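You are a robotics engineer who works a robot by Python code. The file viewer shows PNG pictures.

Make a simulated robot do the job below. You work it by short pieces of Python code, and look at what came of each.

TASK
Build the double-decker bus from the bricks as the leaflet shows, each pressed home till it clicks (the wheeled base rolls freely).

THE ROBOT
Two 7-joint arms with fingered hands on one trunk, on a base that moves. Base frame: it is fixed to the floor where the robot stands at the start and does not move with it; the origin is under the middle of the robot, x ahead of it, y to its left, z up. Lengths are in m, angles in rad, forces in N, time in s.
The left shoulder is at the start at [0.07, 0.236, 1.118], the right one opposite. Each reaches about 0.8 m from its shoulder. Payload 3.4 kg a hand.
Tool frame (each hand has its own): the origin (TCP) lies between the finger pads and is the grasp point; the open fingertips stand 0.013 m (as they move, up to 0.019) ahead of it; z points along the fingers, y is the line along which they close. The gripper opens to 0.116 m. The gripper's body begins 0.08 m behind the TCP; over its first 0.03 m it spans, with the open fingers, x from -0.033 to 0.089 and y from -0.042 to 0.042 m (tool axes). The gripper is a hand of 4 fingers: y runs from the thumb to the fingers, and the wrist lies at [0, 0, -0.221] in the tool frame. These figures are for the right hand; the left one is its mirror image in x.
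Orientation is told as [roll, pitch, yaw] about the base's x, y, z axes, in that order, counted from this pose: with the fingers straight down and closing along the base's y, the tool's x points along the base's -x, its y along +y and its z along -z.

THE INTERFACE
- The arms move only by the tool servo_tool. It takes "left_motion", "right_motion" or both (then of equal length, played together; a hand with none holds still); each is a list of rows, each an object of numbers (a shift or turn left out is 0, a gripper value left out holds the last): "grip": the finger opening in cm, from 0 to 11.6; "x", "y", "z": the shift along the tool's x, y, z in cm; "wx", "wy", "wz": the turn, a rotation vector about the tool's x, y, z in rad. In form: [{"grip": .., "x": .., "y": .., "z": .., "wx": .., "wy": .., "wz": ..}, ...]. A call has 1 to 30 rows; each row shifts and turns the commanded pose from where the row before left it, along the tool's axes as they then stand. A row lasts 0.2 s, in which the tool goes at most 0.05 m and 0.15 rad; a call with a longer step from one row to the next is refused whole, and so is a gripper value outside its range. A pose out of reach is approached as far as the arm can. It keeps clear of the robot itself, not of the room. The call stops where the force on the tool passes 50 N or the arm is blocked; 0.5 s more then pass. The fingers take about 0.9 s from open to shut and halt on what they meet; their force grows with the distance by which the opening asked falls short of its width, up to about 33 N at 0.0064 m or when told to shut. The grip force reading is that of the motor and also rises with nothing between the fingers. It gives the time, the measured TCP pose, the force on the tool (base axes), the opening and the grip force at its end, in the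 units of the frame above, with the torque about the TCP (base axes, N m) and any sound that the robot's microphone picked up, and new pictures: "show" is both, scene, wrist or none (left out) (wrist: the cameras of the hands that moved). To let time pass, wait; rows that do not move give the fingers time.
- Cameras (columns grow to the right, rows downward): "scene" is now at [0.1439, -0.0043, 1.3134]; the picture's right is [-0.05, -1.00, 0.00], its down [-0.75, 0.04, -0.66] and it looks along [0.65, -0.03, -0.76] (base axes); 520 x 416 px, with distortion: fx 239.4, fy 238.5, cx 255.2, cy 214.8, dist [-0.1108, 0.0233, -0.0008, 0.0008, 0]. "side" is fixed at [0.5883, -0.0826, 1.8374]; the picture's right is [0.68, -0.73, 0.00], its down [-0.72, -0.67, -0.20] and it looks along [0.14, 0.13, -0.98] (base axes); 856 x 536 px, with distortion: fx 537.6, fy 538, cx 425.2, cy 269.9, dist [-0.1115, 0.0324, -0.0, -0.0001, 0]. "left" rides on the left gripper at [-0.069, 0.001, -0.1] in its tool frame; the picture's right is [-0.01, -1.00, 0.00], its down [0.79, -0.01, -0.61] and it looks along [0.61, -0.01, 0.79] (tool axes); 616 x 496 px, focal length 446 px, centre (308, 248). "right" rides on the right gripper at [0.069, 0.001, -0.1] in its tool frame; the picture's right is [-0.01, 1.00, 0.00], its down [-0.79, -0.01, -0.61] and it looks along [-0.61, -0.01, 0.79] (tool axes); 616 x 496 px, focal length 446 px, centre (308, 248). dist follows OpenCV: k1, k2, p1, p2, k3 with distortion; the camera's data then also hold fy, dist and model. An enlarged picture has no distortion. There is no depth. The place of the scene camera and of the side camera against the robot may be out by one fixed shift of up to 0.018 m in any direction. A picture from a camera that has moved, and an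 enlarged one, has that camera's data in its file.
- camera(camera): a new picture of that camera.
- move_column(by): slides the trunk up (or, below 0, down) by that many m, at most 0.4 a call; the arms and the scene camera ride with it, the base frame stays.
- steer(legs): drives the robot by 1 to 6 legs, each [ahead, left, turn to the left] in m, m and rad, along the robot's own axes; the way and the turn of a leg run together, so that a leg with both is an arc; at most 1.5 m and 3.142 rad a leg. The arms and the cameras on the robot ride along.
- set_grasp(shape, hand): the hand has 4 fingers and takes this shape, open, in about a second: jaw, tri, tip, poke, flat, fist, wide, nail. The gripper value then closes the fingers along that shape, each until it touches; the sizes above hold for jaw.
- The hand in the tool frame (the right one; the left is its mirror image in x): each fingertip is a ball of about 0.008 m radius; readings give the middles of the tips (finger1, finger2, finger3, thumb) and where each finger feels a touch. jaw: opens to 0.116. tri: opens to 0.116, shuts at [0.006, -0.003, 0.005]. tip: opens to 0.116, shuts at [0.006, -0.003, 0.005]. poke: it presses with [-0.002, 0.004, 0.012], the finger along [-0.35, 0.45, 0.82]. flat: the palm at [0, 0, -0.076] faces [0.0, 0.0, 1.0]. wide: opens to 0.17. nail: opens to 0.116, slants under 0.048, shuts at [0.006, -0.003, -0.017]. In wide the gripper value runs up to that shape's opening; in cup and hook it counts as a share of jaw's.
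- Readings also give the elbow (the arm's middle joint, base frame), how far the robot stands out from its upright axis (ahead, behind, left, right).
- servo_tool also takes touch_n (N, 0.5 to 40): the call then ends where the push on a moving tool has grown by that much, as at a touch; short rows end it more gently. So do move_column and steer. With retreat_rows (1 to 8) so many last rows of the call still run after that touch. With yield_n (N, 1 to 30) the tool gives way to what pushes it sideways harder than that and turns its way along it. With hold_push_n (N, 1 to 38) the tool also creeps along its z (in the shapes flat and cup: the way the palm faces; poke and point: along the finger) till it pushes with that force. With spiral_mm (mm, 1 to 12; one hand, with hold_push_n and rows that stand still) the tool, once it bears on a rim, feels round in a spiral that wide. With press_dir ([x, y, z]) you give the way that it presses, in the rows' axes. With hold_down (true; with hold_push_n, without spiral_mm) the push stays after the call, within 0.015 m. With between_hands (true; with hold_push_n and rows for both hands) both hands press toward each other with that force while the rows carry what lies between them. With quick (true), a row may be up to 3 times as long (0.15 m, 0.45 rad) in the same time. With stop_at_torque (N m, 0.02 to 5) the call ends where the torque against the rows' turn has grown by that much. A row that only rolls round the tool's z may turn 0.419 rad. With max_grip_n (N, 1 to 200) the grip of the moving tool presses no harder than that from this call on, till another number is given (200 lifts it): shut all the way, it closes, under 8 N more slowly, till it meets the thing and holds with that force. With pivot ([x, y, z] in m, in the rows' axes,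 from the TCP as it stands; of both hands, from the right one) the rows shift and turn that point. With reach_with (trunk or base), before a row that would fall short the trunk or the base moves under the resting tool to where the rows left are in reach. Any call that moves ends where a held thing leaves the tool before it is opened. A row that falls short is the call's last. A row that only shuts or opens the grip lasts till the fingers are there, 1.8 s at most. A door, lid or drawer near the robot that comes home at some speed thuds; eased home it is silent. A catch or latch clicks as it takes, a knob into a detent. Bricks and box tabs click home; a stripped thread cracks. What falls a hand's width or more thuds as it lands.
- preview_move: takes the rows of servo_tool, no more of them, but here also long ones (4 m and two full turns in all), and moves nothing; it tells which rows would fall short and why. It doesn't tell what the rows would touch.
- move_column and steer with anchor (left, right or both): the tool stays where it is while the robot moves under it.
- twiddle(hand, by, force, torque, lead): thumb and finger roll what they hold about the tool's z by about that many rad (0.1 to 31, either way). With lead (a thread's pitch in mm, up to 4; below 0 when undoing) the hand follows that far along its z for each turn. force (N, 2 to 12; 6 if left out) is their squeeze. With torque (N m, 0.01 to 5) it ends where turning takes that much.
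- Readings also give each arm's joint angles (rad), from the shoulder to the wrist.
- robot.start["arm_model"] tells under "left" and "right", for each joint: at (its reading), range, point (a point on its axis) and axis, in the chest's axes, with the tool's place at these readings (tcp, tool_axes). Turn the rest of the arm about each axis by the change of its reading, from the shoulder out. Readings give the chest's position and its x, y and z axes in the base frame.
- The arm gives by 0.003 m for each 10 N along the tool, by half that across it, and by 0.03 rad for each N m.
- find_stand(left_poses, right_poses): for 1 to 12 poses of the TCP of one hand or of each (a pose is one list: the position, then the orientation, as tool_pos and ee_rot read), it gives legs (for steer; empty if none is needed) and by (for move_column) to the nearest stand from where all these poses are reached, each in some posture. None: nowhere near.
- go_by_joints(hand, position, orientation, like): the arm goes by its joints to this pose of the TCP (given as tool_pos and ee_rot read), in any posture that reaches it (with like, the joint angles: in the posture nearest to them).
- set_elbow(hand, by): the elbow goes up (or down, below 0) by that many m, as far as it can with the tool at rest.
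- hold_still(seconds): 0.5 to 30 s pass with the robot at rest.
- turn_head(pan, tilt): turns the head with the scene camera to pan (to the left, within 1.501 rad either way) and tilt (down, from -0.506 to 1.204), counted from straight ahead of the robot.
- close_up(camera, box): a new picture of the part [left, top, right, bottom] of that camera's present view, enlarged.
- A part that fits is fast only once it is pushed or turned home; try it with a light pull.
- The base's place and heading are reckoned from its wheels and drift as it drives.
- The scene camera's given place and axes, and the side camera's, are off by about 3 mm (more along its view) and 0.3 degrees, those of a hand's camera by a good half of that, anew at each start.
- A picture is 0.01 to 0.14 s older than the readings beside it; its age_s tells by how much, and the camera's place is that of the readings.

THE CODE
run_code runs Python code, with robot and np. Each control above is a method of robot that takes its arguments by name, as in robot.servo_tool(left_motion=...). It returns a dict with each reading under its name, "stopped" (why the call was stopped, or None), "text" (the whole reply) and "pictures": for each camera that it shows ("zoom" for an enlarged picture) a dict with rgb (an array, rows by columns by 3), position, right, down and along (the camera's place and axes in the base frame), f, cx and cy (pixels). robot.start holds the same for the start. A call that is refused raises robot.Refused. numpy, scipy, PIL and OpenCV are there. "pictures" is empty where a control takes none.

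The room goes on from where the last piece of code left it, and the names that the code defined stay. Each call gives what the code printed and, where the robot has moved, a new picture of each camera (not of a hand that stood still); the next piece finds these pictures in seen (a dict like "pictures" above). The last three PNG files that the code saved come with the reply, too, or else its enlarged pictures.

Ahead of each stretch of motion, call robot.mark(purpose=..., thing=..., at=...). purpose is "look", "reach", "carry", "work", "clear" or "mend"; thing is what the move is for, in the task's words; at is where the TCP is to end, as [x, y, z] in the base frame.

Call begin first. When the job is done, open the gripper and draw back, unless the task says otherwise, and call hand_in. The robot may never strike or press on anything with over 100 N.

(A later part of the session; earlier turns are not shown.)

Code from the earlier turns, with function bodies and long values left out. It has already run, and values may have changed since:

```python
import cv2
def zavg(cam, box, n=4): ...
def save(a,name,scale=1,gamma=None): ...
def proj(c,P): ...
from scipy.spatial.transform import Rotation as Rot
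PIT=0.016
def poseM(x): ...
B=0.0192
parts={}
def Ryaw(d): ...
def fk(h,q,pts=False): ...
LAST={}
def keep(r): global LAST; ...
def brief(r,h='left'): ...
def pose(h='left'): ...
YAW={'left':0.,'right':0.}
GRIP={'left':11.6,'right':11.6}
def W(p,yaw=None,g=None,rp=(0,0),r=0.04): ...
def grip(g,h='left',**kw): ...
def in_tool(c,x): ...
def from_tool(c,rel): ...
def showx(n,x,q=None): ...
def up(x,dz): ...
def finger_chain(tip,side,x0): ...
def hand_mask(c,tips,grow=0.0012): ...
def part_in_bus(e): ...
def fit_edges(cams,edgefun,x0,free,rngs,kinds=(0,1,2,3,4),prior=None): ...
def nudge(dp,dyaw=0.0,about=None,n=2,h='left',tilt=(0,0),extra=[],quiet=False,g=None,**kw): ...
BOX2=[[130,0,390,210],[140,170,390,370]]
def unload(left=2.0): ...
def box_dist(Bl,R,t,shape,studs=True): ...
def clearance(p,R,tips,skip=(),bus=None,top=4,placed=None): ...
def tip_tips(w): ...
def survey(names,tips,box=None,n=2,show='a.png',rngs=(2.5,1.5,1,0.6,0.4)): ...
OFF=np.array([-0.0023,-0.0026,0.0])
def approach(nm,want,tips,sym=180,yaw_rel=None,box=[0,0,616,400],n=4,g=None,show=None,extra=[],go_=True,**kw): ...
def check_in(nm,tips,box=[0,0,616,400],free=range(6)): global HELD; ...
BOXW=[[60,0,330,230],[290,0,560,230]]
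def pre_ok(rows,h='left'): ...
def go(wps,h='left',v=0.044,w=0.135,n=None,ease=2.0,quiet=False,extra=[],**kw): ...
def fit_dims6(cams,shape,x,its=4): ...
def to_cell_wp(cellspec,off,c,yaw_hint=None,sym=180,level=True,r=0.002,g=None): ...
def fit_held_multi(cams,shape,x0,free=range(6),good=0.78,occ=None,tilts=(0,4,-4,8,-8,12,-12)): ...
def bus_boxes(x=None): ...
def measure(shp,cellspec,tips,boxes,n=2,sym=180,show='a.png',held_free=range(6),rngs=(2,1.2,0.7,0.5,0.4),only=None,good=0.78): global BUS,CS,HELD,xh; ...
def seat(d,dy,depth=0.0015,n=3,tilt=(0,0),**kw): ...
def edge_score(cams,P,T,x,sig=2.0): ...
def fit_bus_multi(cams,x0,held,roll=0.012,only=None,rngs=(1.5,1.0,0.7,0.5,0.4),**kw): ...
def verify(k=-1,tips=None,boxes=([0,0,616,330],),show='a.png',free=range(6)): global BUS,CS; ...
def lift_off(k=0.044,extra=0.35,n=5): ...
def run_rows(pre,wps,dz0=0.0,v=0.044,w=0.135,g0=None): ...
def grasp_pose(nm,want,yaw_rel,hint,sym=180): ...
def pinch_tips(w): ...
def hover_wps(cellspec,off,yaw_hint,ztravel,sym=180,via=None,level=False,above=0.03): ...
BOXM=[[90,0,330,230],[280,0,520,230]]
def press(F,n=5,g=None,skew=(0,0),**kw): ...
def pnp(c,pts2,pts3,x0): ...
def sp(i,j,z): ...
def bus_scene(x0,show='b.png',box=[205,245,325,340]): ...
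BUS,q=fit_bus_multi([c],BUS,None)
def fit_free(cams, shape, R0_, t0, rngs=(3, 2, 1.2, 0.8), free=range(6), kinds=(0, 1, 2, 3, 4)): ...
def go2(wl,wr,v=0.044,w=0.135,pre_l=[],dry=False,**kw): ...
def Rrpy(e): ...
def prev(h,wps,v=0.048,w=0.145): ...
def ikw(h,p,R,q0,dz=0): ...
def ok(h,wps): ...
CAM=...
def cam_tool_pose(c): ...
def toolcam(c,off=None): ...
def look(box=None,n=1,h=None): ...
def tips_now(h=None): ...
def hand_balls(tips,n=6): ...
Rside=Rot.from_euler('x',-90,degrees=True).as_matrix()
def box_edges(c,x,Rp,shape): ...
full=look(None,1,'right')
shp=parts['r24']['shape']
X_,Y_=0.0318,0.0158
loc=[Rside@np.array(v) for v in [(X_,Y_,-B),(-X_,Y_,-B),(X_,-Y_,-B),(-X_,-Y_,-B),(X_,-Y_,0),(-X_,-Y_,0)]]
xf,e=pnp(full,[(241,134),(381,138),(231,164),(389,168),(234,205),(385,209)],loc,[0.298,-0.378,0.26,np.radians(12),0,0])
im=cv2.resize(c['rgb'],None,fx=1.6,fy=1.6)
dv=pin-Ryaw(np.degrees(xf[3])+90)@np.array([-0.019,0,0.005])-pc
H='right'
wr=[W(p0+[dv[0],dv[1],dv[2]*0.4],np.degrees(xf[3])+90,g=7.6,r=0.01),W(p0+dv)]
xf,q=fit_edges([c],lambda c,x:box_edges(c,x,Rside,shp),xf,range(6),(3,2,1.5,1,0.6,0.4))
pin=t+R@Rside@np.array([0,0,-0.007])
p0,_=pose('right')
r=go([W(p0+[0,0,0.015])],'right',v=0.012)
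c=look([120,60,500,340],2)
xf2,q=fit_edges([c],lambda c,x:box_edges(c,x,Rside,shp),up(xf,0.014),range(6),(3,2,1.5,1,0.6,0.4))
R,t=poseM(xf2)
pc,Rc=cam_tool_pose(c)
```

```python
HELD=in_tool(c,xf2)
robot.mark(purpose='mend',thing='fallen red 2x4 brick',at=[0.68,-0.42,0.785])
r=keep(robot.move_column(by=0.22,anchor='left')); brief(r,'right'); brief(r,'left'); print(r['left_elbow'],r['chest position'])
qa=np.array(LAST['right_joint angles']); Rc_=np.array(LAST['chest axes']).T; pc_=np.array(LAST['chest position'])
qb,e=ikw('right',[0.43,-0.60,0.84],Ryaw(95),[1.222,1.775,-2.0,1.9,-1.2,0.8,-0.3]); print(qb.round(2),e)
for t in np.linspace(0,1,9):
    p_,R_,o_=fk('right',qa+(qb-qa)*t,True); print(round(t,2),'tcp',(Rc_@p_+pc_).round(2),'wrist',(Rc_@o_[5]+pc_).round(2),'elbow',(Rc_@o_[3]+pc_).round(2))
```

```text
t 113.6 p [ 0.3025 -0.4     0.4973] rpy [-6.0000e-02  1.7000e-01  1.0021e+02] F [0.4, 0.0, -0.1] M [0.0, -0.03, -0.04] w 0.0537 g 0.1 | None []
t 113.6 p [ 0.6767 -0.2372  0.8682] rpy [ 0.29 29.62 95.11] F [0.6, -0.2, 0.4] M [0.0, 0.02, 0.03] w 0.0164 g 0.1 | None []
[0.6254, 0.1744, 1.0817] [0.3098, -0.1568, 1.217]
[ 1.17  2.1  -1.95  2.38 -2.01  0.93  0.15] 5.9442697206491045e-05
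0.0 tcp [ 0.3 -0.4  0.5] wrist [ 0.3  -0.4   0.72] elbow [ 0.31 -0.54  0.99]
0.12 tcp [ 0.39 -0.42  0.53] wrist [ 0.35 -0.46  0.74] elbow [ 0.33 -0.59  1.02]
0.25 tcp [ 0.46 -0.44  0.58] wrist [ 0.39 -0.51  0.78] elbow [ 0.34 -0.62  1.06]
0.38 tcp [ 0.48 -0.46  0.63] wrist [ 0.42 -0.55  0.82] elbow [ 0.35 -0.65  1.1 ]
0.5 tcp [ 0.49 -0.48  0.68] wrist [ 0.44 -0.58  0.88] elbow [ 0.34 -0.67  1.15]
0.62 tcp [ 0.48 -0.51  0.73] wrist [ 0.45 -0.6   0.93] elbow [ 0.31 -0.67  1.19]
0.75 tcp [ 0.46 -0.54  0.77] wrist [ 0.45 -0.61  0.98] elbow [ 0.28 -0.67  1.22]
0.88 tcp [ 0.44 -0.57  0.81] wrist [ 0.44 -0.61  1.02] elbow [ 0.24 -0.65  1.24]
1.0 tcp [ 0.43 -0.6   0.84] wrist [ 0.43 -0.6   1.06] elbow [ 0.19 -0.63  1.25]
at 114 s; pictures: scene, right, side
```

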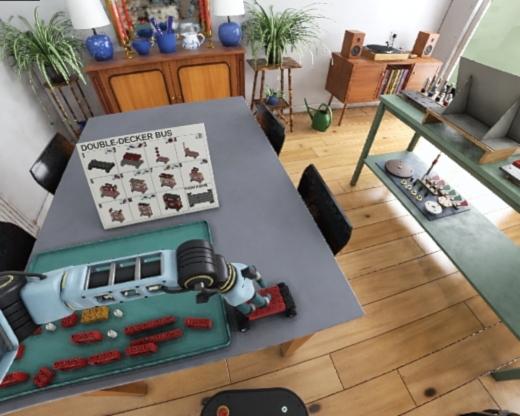

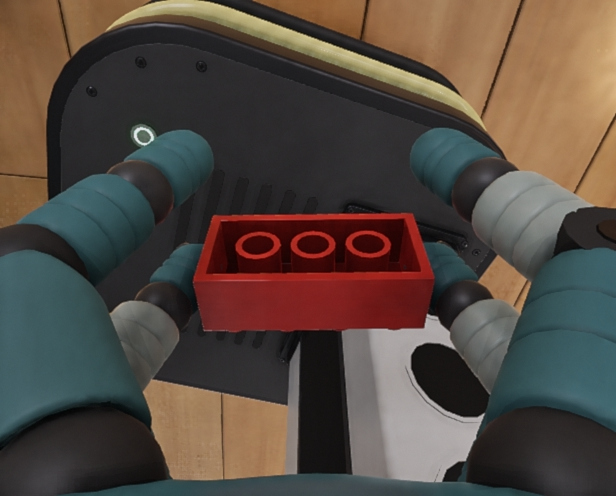

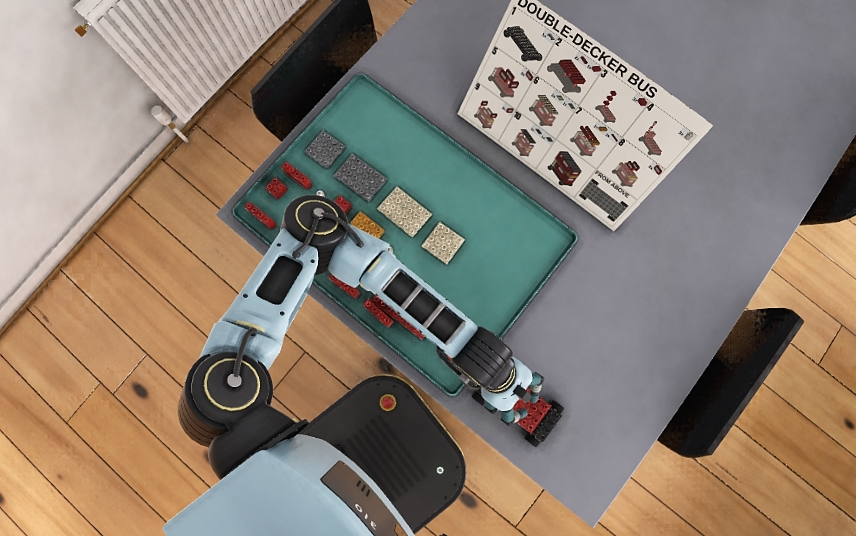

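```python
import inspect
print(H, YAW, GRIP, BUS, HELD)
print(pose('right'), pose('left'))
print(LAST.keys() if hasattr(LAST,'keys') else type(LAST))
```

```text
right {'left': np.float64(95.0), 'right': np.float64(100.26761414789407)} {'left': np.float64(1.6), 'right': np.float64(5.2)} [ 0.67681543 -0.25438949  0.78791832 -1.48814214  0.          0.        ] (array([-0.02590707, -0.00028576,  0.00382666]), array([[-0.00250113, -0.99739348,  0.07211101],
       [-0.99997157,  0.00300752,  0.00691465],
       [-0.0071135 , -0.07209166, -0.99737264]]))
(array([ 0.3025, -0.4   ,  0.4973]), array([[ 0.17726118, -0.98416268,  0.00151595],
       [-0.98415927, -0.17726484, -0.00277522],
       [ 0.003     , -0.001     , -0.999995  ]])) (array([ 0.6767, -0.2372,  0.8682]), array([[ 0.07744248, -0.9962317 ,  0.039052  ],
       [-0.86584954, -0.08662277, -0.49274848],
       [ 0.49427445,  0.00434651, -0.86929505]]))
dict_keys(['stopped', 'text', 'time', 'left_tool_pos', 'left_ee_rot', 'left_ft_force', 'left_moment', 'left_gripper_width', 'left_grasp_force', 'left_shape', 'left_fingertips', 'left_joint angles', 'left_elbow', 'right_tool_pos', 'right_ee_rot', 'right_ft_force', 'right_moment', 'right_gripper_width', 'right_grasp_force', 'right_shape', 'right_fingertips', 'right_touch', 'right_joint angles', 'right_elbow', 'trunk travel left (down, up)', 'robot x, y, heading', 'stands out', 'chest position', 'chest axes', 'head pan, tilt', 'pictures'])
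at 114 s; pictures: none, as the robot has not moved
```

```python
a=robot.camera(camera='right')['pictures']['right']; save(a['rgb'],'r.png',1.5)
b=robot.camera(camera='side')['pictures']['side']; save(b['rgb'],'s.png',1.3)
```

```text
at 114 s; pictures: r.png, s.png
```

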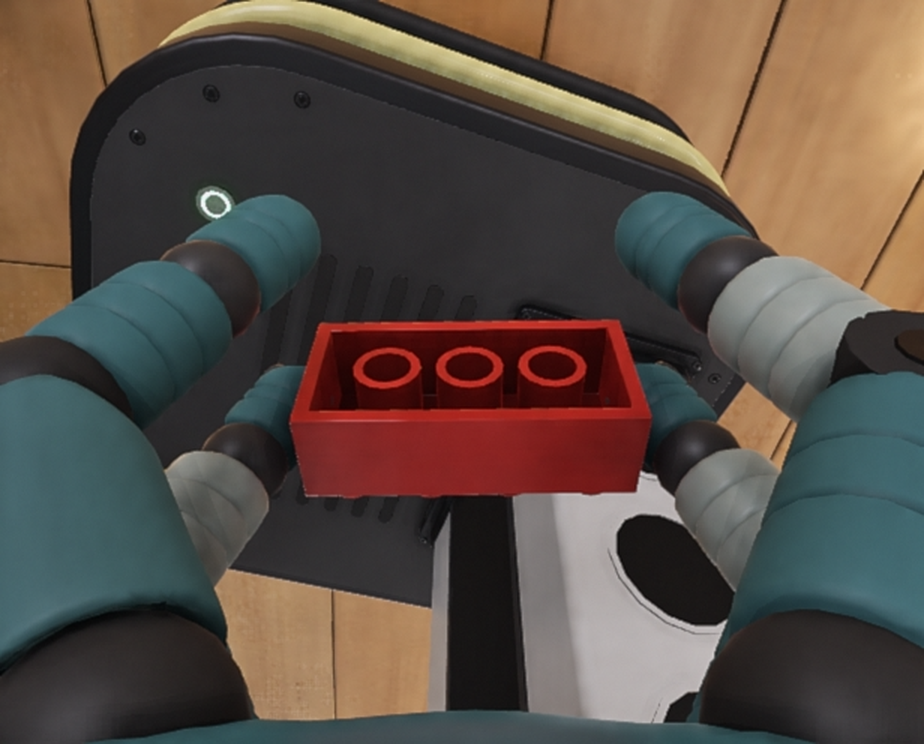

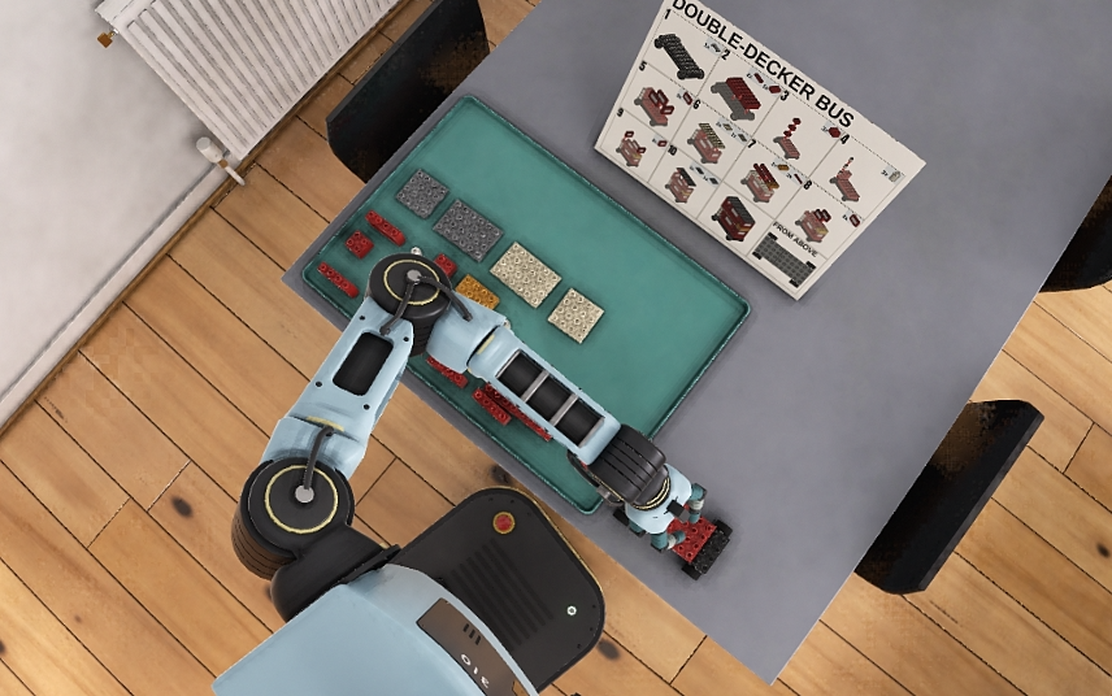

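```python
print(qb, LAST['right_joint angles'])
robot.mark(purpose='mend',thing='fallen red 2x4 brick back to the table',at=[0.43,-0.60,0.84])
r=keep(robot.go_by_joints(hand='right',position=[0.43,-0.60,0.84],orientation=[0,0,float(np.radians(95))],like=[float(v) for v in qb]))
YAW['right']=95.0
brief(r,'right'); brief(r,'left'); print(r['right_joint angles'], r['chest position'])
```

```text
[ 1.1654393   2.09570357 -1.95222983  2.38057718 -2.00862021  0.93238599
  0.15126944] [-0.049, 0.674, -1.623, 1.26, -0.15, -0.599, -1.735]
t 116.8 p [ 0.4294 -0.6012  0.8399] rpy [ 0.11  0.   94.88] F [0.5, 0.2, -0.2] M [0.02, 0.02, 0.01] w 0.0531 g 0.1 | None []
t 116.8 p [ 0.6766 -0.2378  0.8682] rpy [ 0.29 29.56 95.11] F [0.4, 0.0, -0.4] M [-0.01, 0.03, 0.02] w 0.0164 g 0.1 | None []
[1.096, 2.086, -1.915, 2.382, -2.016, 0.89, 0.176] [0.3095, -0.1571, 1.2197]
at 117 s; pictures: scene, right, side
```

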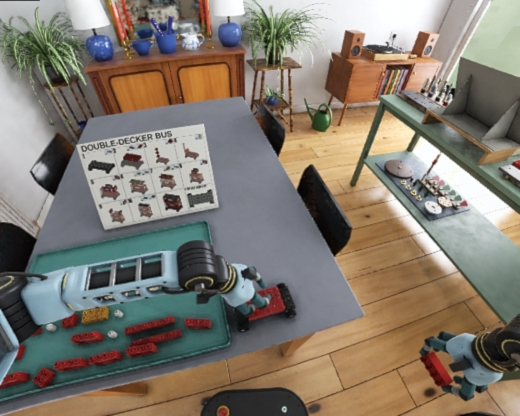

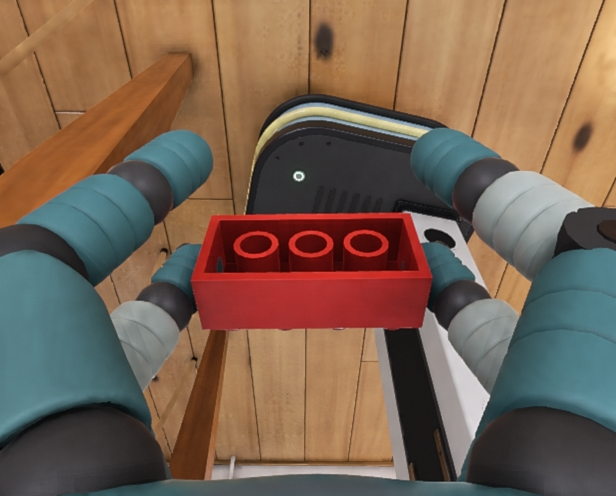

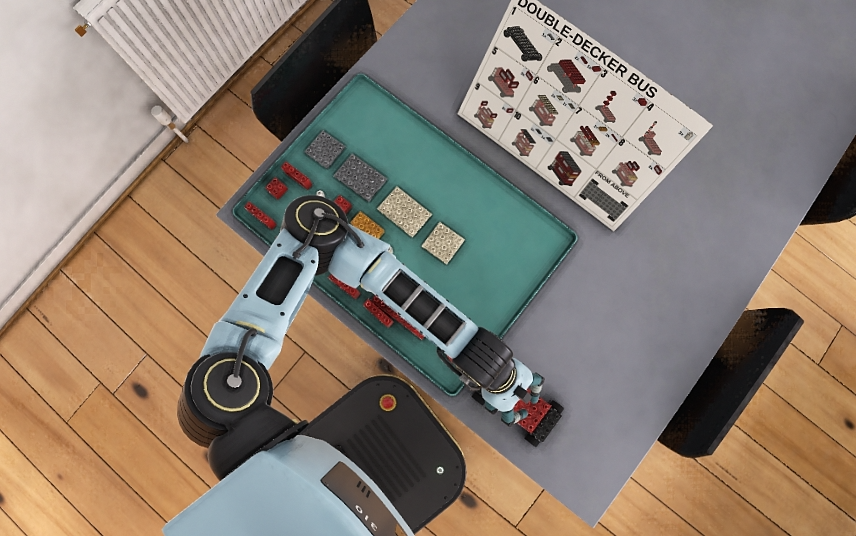

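```python
print(Rside, BOXM, BOXW, BOX2)
shp24=parts['r24']['shape']; print(shp24)
c=look([150,170,470,370],2); 
x0=from_tool(c,HELD)
xs,q=fit_edges([c],lambda c,x:box_edges(c,x,Rside,shp24),x0,range(6),(1.2,0.8,0.5,0.4)); showx('held',xs,q)
HELD=in_tool(c,xs); Rt=HELD[1]@Rside; print(HELD[0]*1000,'\n',Rt.round(3))
print(tips_now('right'))
for sy in (-1,1):
    for z in (0,-shp24[2]): print(sy,z,((HELD[0]+Rt@[0,sy*0.0158,z])*1000).round(1))
print(prev('right',[W([0.62,-0.45,0.835],94.7),W([0.68,-0.41,0.80],94.7)]))
```

```text
[[ 1.00000000e+00 -0.00000000e+00  0.00000000e+00]
 [ 0.00000000e+00  2.22044605e-16  1.00000000e+00]
 [-0.00000000e+00 -1.00000000e+00  2.22044605e-16]] [[90, 0, 330, 230], [280, 0, 520, 230]] [[60, 0, 330, 230], [290, 0, 560, 230]] [[130, 0, 390, 210], [140, 170, 390, 370]]
(4, 2, 0.0192)
held [ 427.52 -574.83  836.56] yaw 5.88 tilt 3.99 1.24 {'n': 140, 'inl': 0.64, 'med': 0.072, 'sd': [0.09, 0.18, 0.28, 0.39, 0.24, 0.51]}
[-26.14184559  -0.82044205   3.88398136] 
 [[-0.017 -0.073 -0.997]
 [-1.     0.015  0.016]
 [ 0.014  0.997 -0.073]]
[[0.019, 0.0337, 0.0054], [-0.019, 0.0362, 0.0047], [-0.0192, -0.036, 0.0049], [0.0194, -0.0339, 0.0044]]
-1 0 [-25.   -1.1 -11.9]
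-1 -0.0192 [ -5.8  -1.4 -10.5]
1 0 [-27.3  -0.6  19.6]
1 -0.0192 [-8.1 -0.9 21. ]
(9, 'every row is in reach')
at 117 s; pictures: scene, side, 400_zoom.png, 401_zoom.png
```

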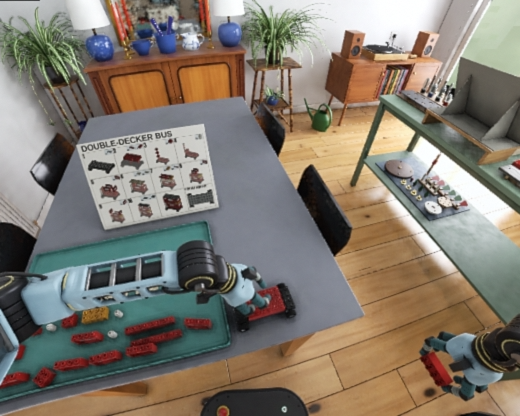

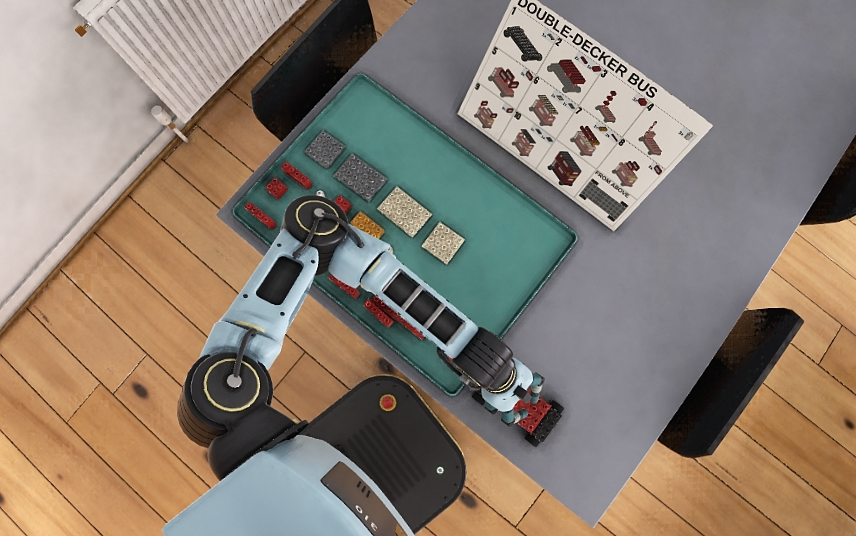

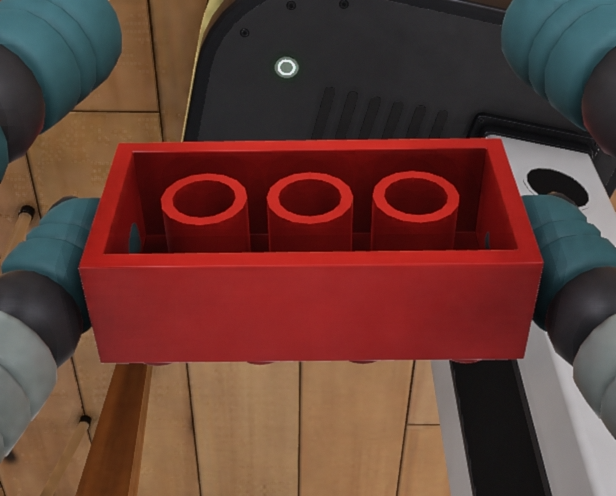

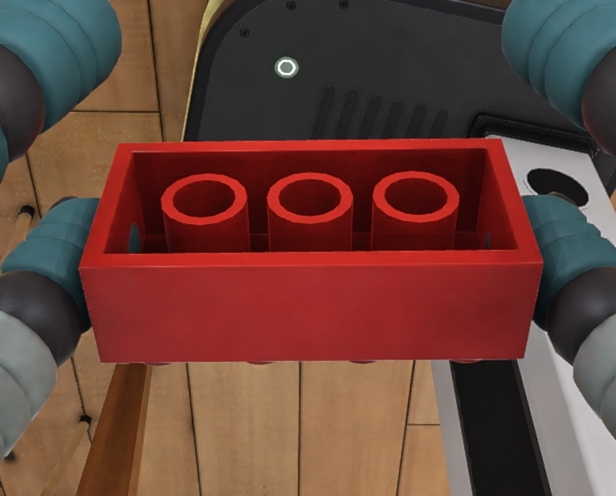

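```python
robot.mark(purpose='mend',thing='fallen red 2x4 brick: set it on the table to roll it upright',at=[0.68,-0.405,0.779])
r=go([W([0.655,-0.43,0.835],94.0,r=0.03),W([0.68,-0.405,0.81],94.0,r=0.012),W([0.68,-0.405,0.788],94.0)],h='right')
r=nudge([0,0,-0.014],n=7,h='right',touch_n=1.5)
print(r['text'][:300])
```

```text
t 119.7 p [ 0.6812 -0.4018  0.7887] rpy [-0.11  0.17 94.42] F [0.0, -0.5, -1.2] M [0.02, -0.01, 0.02] w 0.0531 g 0.0 | None ["right joints allow a turn about the tool's z of: [2.269, -4.014]"]
   err mm [1.2 3.2 0.7] rows 10
t 121.8 p [ 0.6802 -0.4021  0.7762] rpy [-0.11  0.11 94.31] F [0.3, -0.4, 5.8] M [0.11, -0.01, 0.07] w 0.0527 g 0.0 | None ["right joints allow a turn about the tool's z of: [2.269, -4.014]"]
time: 121.8
left_tool_pos: [0.6765, -0.2371, 0.8683]
left_ee_rot: [0.005, 0.517, 1.66]
left_ft_force: [-0.3, -0.6, 0.8]
left_moment: [-0.02, 0.04, 0.03]
left_gripper_width: 0.0164
left_grasp_force: 0.0
left_shape: tip
left_fingertips: [[-0.019, 0.0166, 0.0041], [0.0191, 0.0162, 0.004], [0.0191, -0.0
at 122 s; pictures: scene, right, side
```

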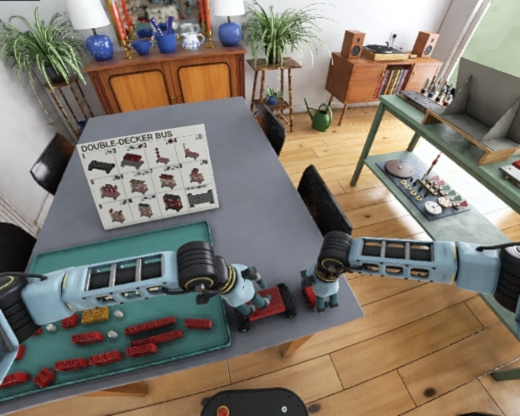

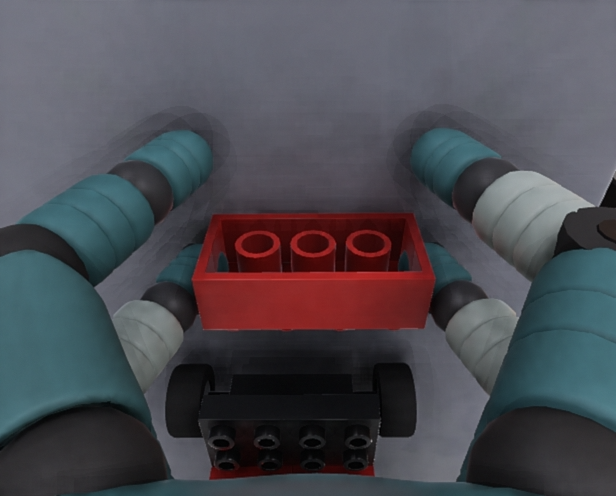

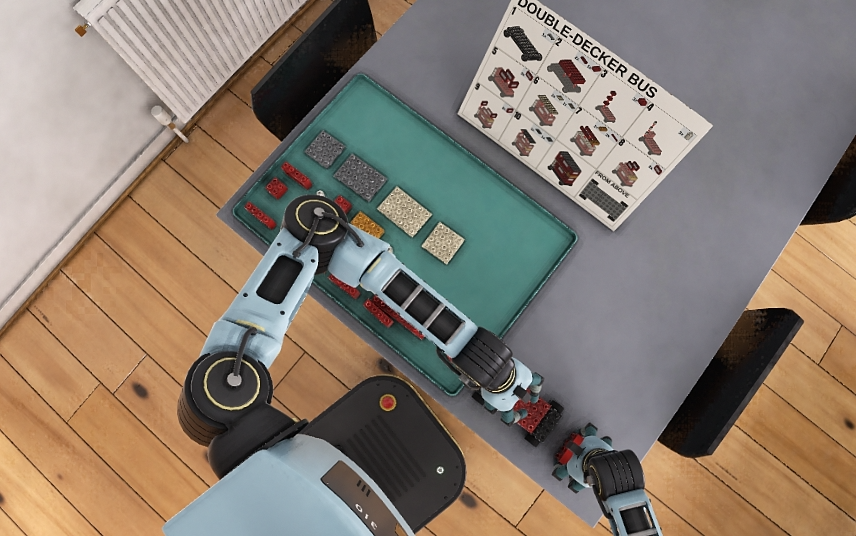

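```python
th=np.radians(np.linspace(-34.2,55,15)); Rr=1.98
xs_=Rr*np.sin(th); zs_=-Rr*np.cos(th)
rows=[dict(x=float(xs_[k+1]-xs_[k]),z=float(zs_[k+1]-zs_[k])) for k in range(14)]
rows[0]['z']-=0.04; rows[1]['z']-=0.03
robot.mark(purpose='mend',thing='roll the red 2x4 brick upright',at=[0.682,-0.43,0.774])
r=keep(robot.servo_tool(right_motion=rows+[{},{}],hold_push_n=3.5)); brief(r,'right')
```

```text
t 125.2 p [ 0.6832 -0.4304  0.7732] rpy [-6.000e-02 -2.300e-01  9.414e+01] F [-0.7, 1.0, 3.4] M [0.07, -0.01, 0.03] w 0.0537 g 0.2 | None ['left_mean force: [0.38, 0.09, 0.52]', "right joints allow a turn about the tool's z of: [2.269, -3.84]"]
at 125 s; pictures: scene, right, side
```

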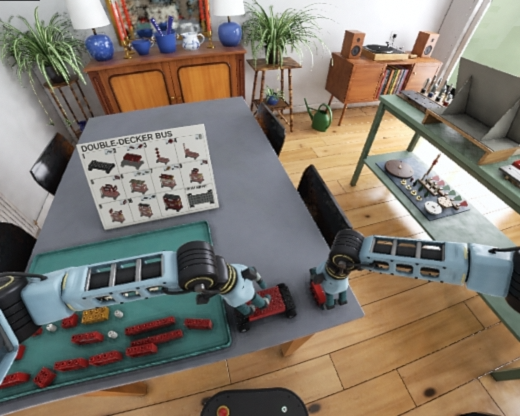

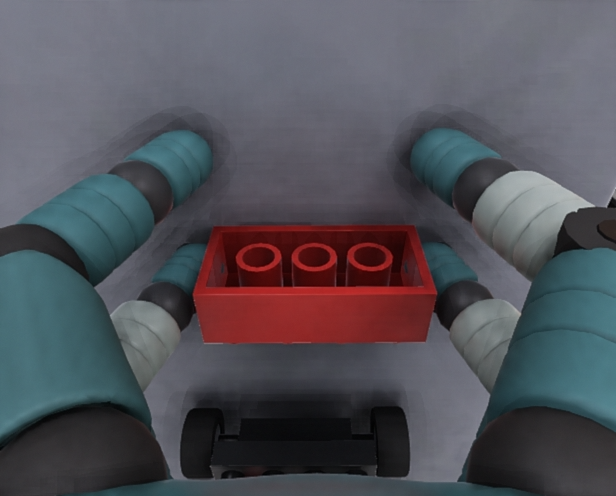

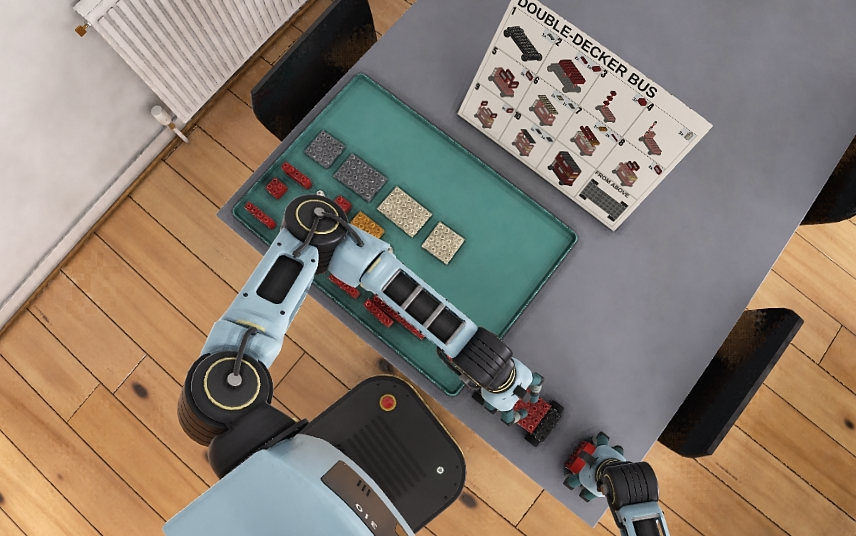

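```python
c=look([150,170,470,370],2)
best=None
for dz in (0,0.002,0.003,0.004):
    x0=from_tool(c,HELD); x0[2]+=dz
    xs,q=fit_edges([c],lambda c,x:box_edges(c,x,Rside,shp24),x0,range(6),(2,1.2,0.8,0.5,0.4))
    if best is None or q['inl']>best[1]['inl']: best=(xs,q)
xs,q=best; showx('held',xs,q); HELD=in_tool(c,xs); Rt=HELD[1]@Rside; print(HELD[0]*1000)
print(tips_now('right'), LAST['right_joint angles'], LAST['right_elbow'])
am=robot.start['arm_model']['right']; print([j['range'] for j in am['joints']] if 'joints' in am else am)
p,R=pose('right')
for ph_ in (-45,-35,35,45):
    print(ph_,prev('right',[W(p+[0,0,0.012],94,rp=(0,ph_))]))
print(Rrpy([0,-35,94]).round(2))
```

```text
held [ 680.6  -402.09  773.64] yaw 3.57 tilt 4.39 -0.31 {'n': 142, 'inl': 0.63, 'med': 0.061, 'sd': [0.09, 0.16, 0.22, 0.47, 0.22, 0.62]}
[-28.38202015  -0.0460662    0.55144974]
[[0.019, 0.0337, 0.0054], [-0.0183, 0.0366, 0.0046], [-0.0189, -0.0349, 0.0051], [0.0194, -0.0339, 0.0044]] [1.141, 0.888, -1.763, 1.787, -1.983, 1.131, 0.794] [0.4858, -0.6174, 1.1339]
{'at': [1.62857, 0.6463, -1.16553, 1.45334, -1.57708, 2.01184, 2.38552], 'range': [[-1.15192, 2.96706], [-0.40143, 2.56563], [-2.56563, 2.56563], [0.03491, 2.51327], [-2.86234, 2.86234], [-2.00713, 2.00713], [-3.00197, 3.00197]], 'point': [[0.0665, -0.1691, 0.0003], [0.0665, -0.236, 0.0003], [0.1319, -0.2854, 0.0043], [0.2996, -0.3797, 0.0259], [0.3805, -0.3354, 0.0676], [0.5081, -0.1996, 0.1563], [0.5084, -0.1996, 0.1013]], 'axis': [[0.0, -1.0, 0.0001], [0.0608, -0.0001, -0.9981], [0.7968, -0.6023, 0.0486], [-0.293, -0.3147, 0.9028], [0.6181, 0.658, 0.43], [-0.7275, 0.6861, -0.004], [0.0053, -0.0002, -1.0]], 'slides': [False, False, False, False, False, False, False], 'tcp': [0.5093, -0.1997, -0.0651], 'tool_axes': [[-1.0, 0.0, -0.0053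], [0.0, 1.0, -0.0002], [0.0053, -0.0002, -1.0]]}
-45 (8, 'every row is in reach')
-35 (7, 'every row is in reach')
35 (7, 'every row is in reach')
45 (8, 'every row is in reach')
[[ 0.06 -1.   -0.04]
 [-0.82 -0.07  0.57]
 [-0.57  0.   -0.82]]
at 125 s; pictures: scene, side, 410_zoom.png, 411_zoom.png
```

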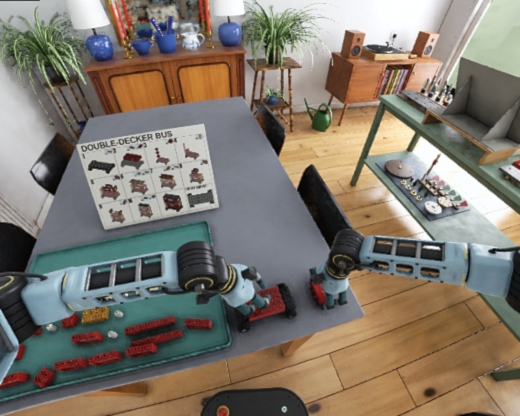

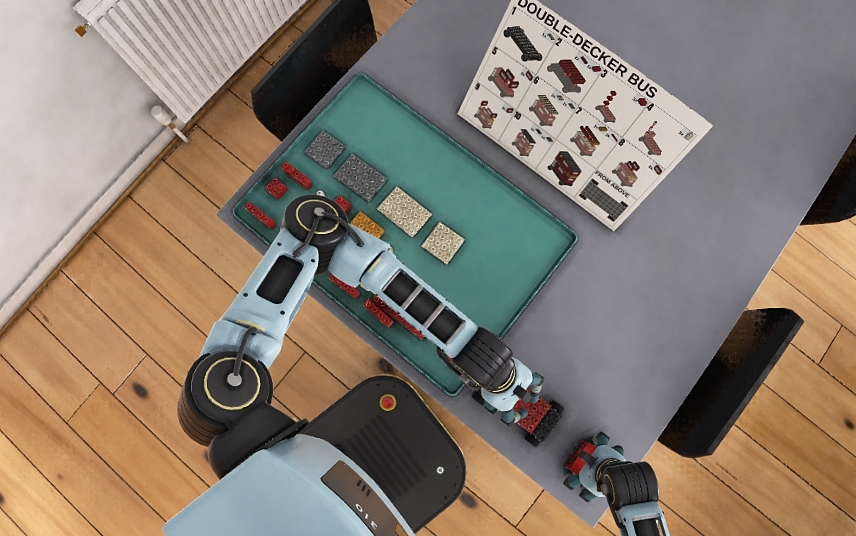

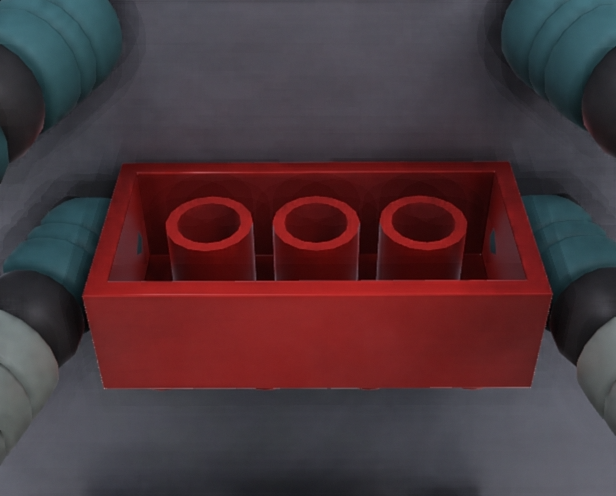

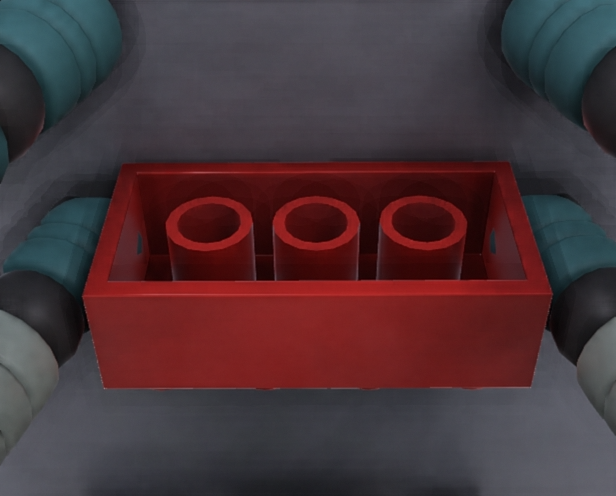

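```python
p,R=pose('right')
pin=p+R@np.array([-0.0204,0,0.0]); pin[2]=0.7738
PA=np.array([0.019,0,0.005])
def tcp_for(pin,pitch,yaw,P=PA): return pin-Rrpy([0,pitch,yaw])@P
robot.mark(purpose='mend',thing='grip the red 2x4 brick anew to turn it upright',at=list(map(float,tcp_for(pin,0,94))))
r=nudge([0,0,0.002],n=2,h='right',g=7.4,quiet=True)
r=go([W(tcp_for(pin,0,94),94,7.4)],h='right',v=0.02)
```

```text
t 127.6 p [ 0.6798 -0.3902  0.7806] rpy [ 0.000e+00 -6.000e-02  9.414e+01] F [1.4, -0.7, -0.8] M [-0.04, -0.02, 0.03] w 0.0743 g 0.0 | None ["right joints allow a turn about the tool's z of: [2.269, -4.014]"]
   err mm [-0.6  0.9  1.8] rows 5
at 128 s; pictures: scene, right, side
```

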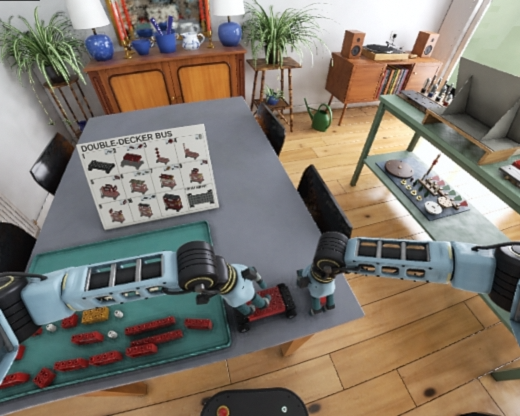

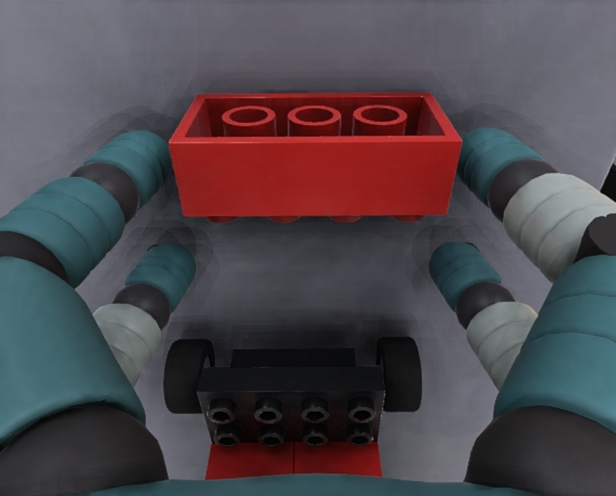

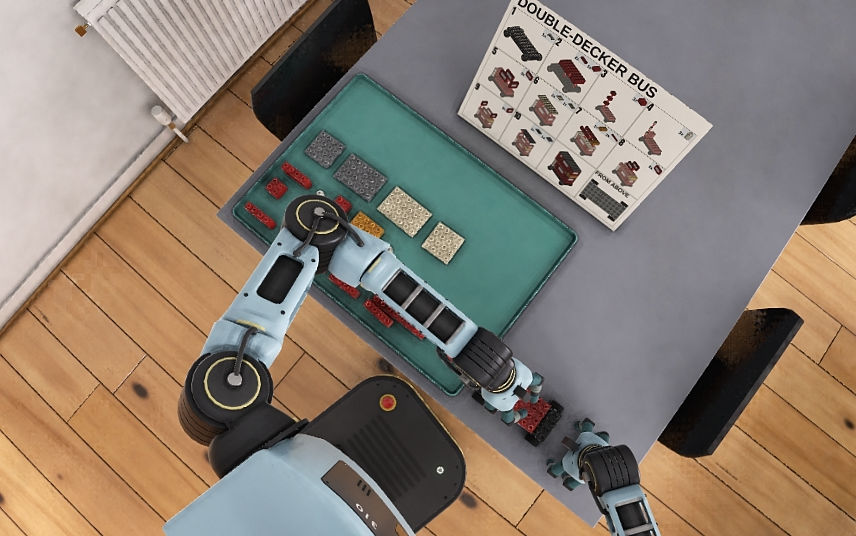

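```python
r=grip(5.2,'right',max_grip_n=8); print(r.get('right_touch'))
p,R=pose('right'); pin=p+R@PA
robot.mark(purpose='mend',thing='turn the red 2x4 brick upright',at=list(map(float,tcp_for(pin+[0,0,0.003],-52,94))))
wps=[W(tcp_for(pin+[0,0,0.006],-4,94),94,rp=(0,-4),r=0.002)]+[W(tcp_for(pin+[0,0,0.006],a,94),94,rp=(0,a),r=0.002) for a in (-16,-28,-40)]+[W(tcp_for(pin+[0,0,0.0035],-52,94),94,rp=(0,-52))]
r=go(wps,h='right',v=0.01,w=0.12)
c=look([110,20,510,330],2)
```

```text
t 128.9 p [ 0.6807 -0.3903  0.78  ] rpy [0.000e+00 6.000e-02 9.414e+01] F [1.3, 0.6, 3.3] M [-0.06, -0.01, 0.01] w 0.0472 g 3.8 | None ['left_mean force: [0.11, 0.1, 0.03]', "right joints allow a turn about the tool's z of: [2.269, -4.014]"]
   tips [[0.0194, 0.0336, 0.0038], [-0.0189, 0.0209, 0.0027], [-0.0188, -0.0222, 0.0025], [0.0192, -0.0352, 0.0035]]
None
t 131.5 p [ 0.681  -0.4033  0.7972] rpy [ -0.11 -51.97  93.91] F [0.5, 0.7, 3.1] M [-0.01, -0.06, -0.01] w 0.0527 g 2.4 | None ["right joints allow a turn about the tool's z of: [3.84, -2.793]"]
   err mm [-0.53 -1.78  0.63] rows 10
at 132 s; pictures: scene, right, side, 424_zoom.png, 425_zoom.png
```

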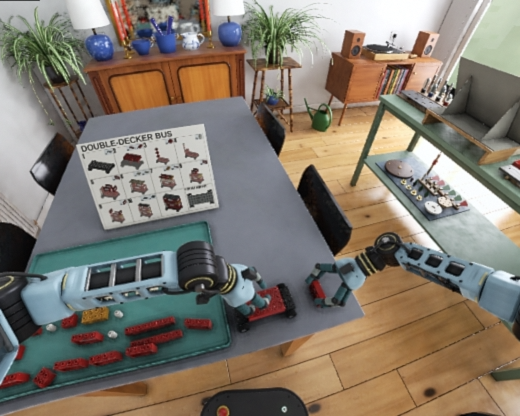

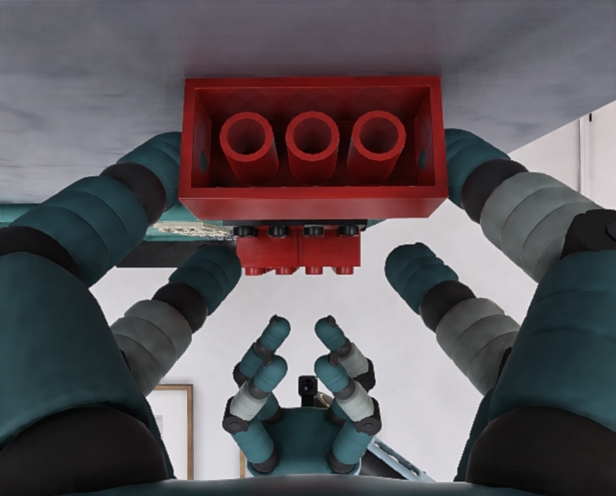

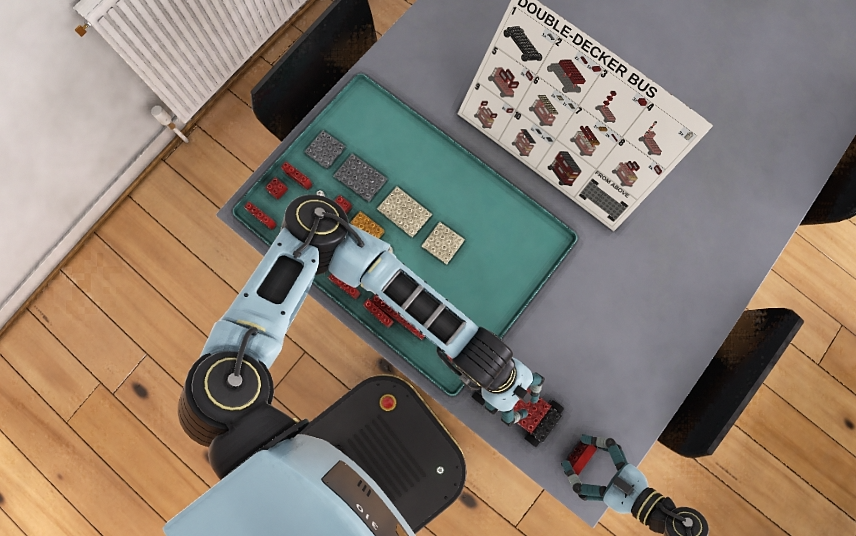

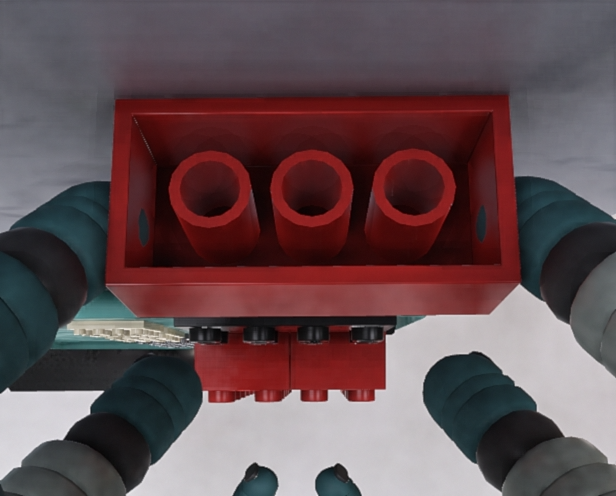

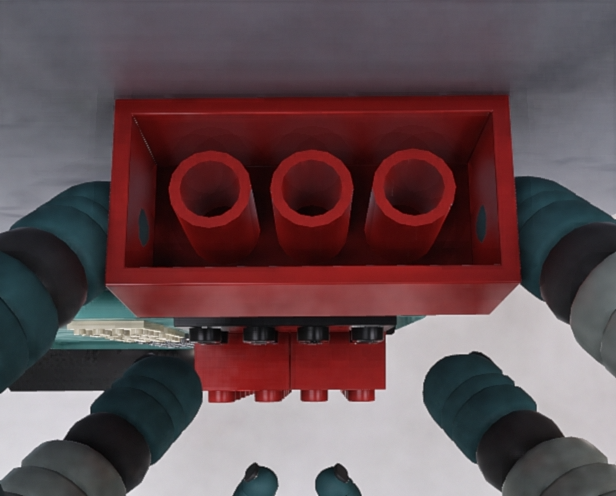

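```python
p,R=pose('right'); print(tips_now('right')); pinw=p+R@np.mean([tips_now('right')[0],tips_now('right')[3]],0); print(pinw)
# corners of the open bottom face in the zoom picture
uv=np.array([[116,99],[509,95],[520,283],[107,285]],float)
X,Y=0.0318,0.0158
P=np.array([[-X,-Y,0],[X,-Y,0],[X,Y,0],[-X,Y,0]])
K=np.array([[c['f'],0,c['cx']],[0,c['f'],c['cy']],[0,0,1]])
n_,rv,tv,er=cv2.solvePnPGeneric(P,uv,K,None,flags=cv2.SOLVEPNP_IPPE)
Rc=np.array([c['right'],c['down'],c['along']]).T
for a,b,e in zip(rv,tv,er):
    Rw=Rc@cv2.Rodrigues(a)[0]; tw=c['position']+Rc@b.ravel(); print(e,(P@Rw.T+tw).round(4),Rw[:,1].round(3),np.degrees(np.arccos(Rw[2,1])))
```

```text
[[0.0192, 0.0353, 0.0041], [-0.0195, 0.0293, 0.0039], [-0.0189, -0.03, 0.0046], [0.0182, -0.036, 0.004]]
[ 0.68192509 -0.41158805  0.77997596]
[0.44950891] [[ 0.7132 -0.4125  0.7592]
 [ 0.6497 -0.4171  0.7594]
 [ 0.6502 -0.4228  0.7904]
 [ 0.7136 -0.4182  0.7903]] [ 0.015 -0.179  0.984] 10.36940261581267
[16.99585698] [[ 0.7141 -0.426   0.7645]
 [ 0.6507 -0.4306  0.7647]
 [ 0.6493 -0.4104  0.789 ]
 [ 0.7128 -0.4059  0.7888]] [-0.044  0.638  0.769] 39.74862832931937
at 132 s; pictures: none, as the robot has not moved
```

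```python
p,R=pose('right'); fwd=np.array([np.cos(np.radians(-86)),np.sin(np.radians(-86)),0])
th=np.radians(np.linspace(-8.6,42,9)); Rr=2.09
pts=[fwd*Rr*np.sin(t)+np.array([0,0,Rr*np.cos(t)]) for t in th]
rows=[dict(zip('xyz',map(float,R.T@(b-a)))) for a,b in zip(pts[:-1],pts[1:])]
robot.mark(purpose='mend',thing='roll the red 2x4 brick upright',at=list(map(float,p+(pts[-1]-pts[0])/100)))
r=keep(robot.servo_tool(right_motion=rows,hold_push_n=2.5,press_dir=list(map(float,R.T@[0,0,-1])))); brief(r,'right')
c=look([110,0,510,330],1)
```

```text
t 133.7 p [ 0.6823 -0.421   0.7941] rpy [  0.11 -51.91  93.91] F [0.3, -2.9, 4.3] M [-0.09, -0.01, -0.03] w 0.0522 g 0.3 | None ["right joints allow a turn about the tool's z of: [3.84, -2.618]"]
at 134 s; pictures: scene, right, side, 428_zoom.png
```

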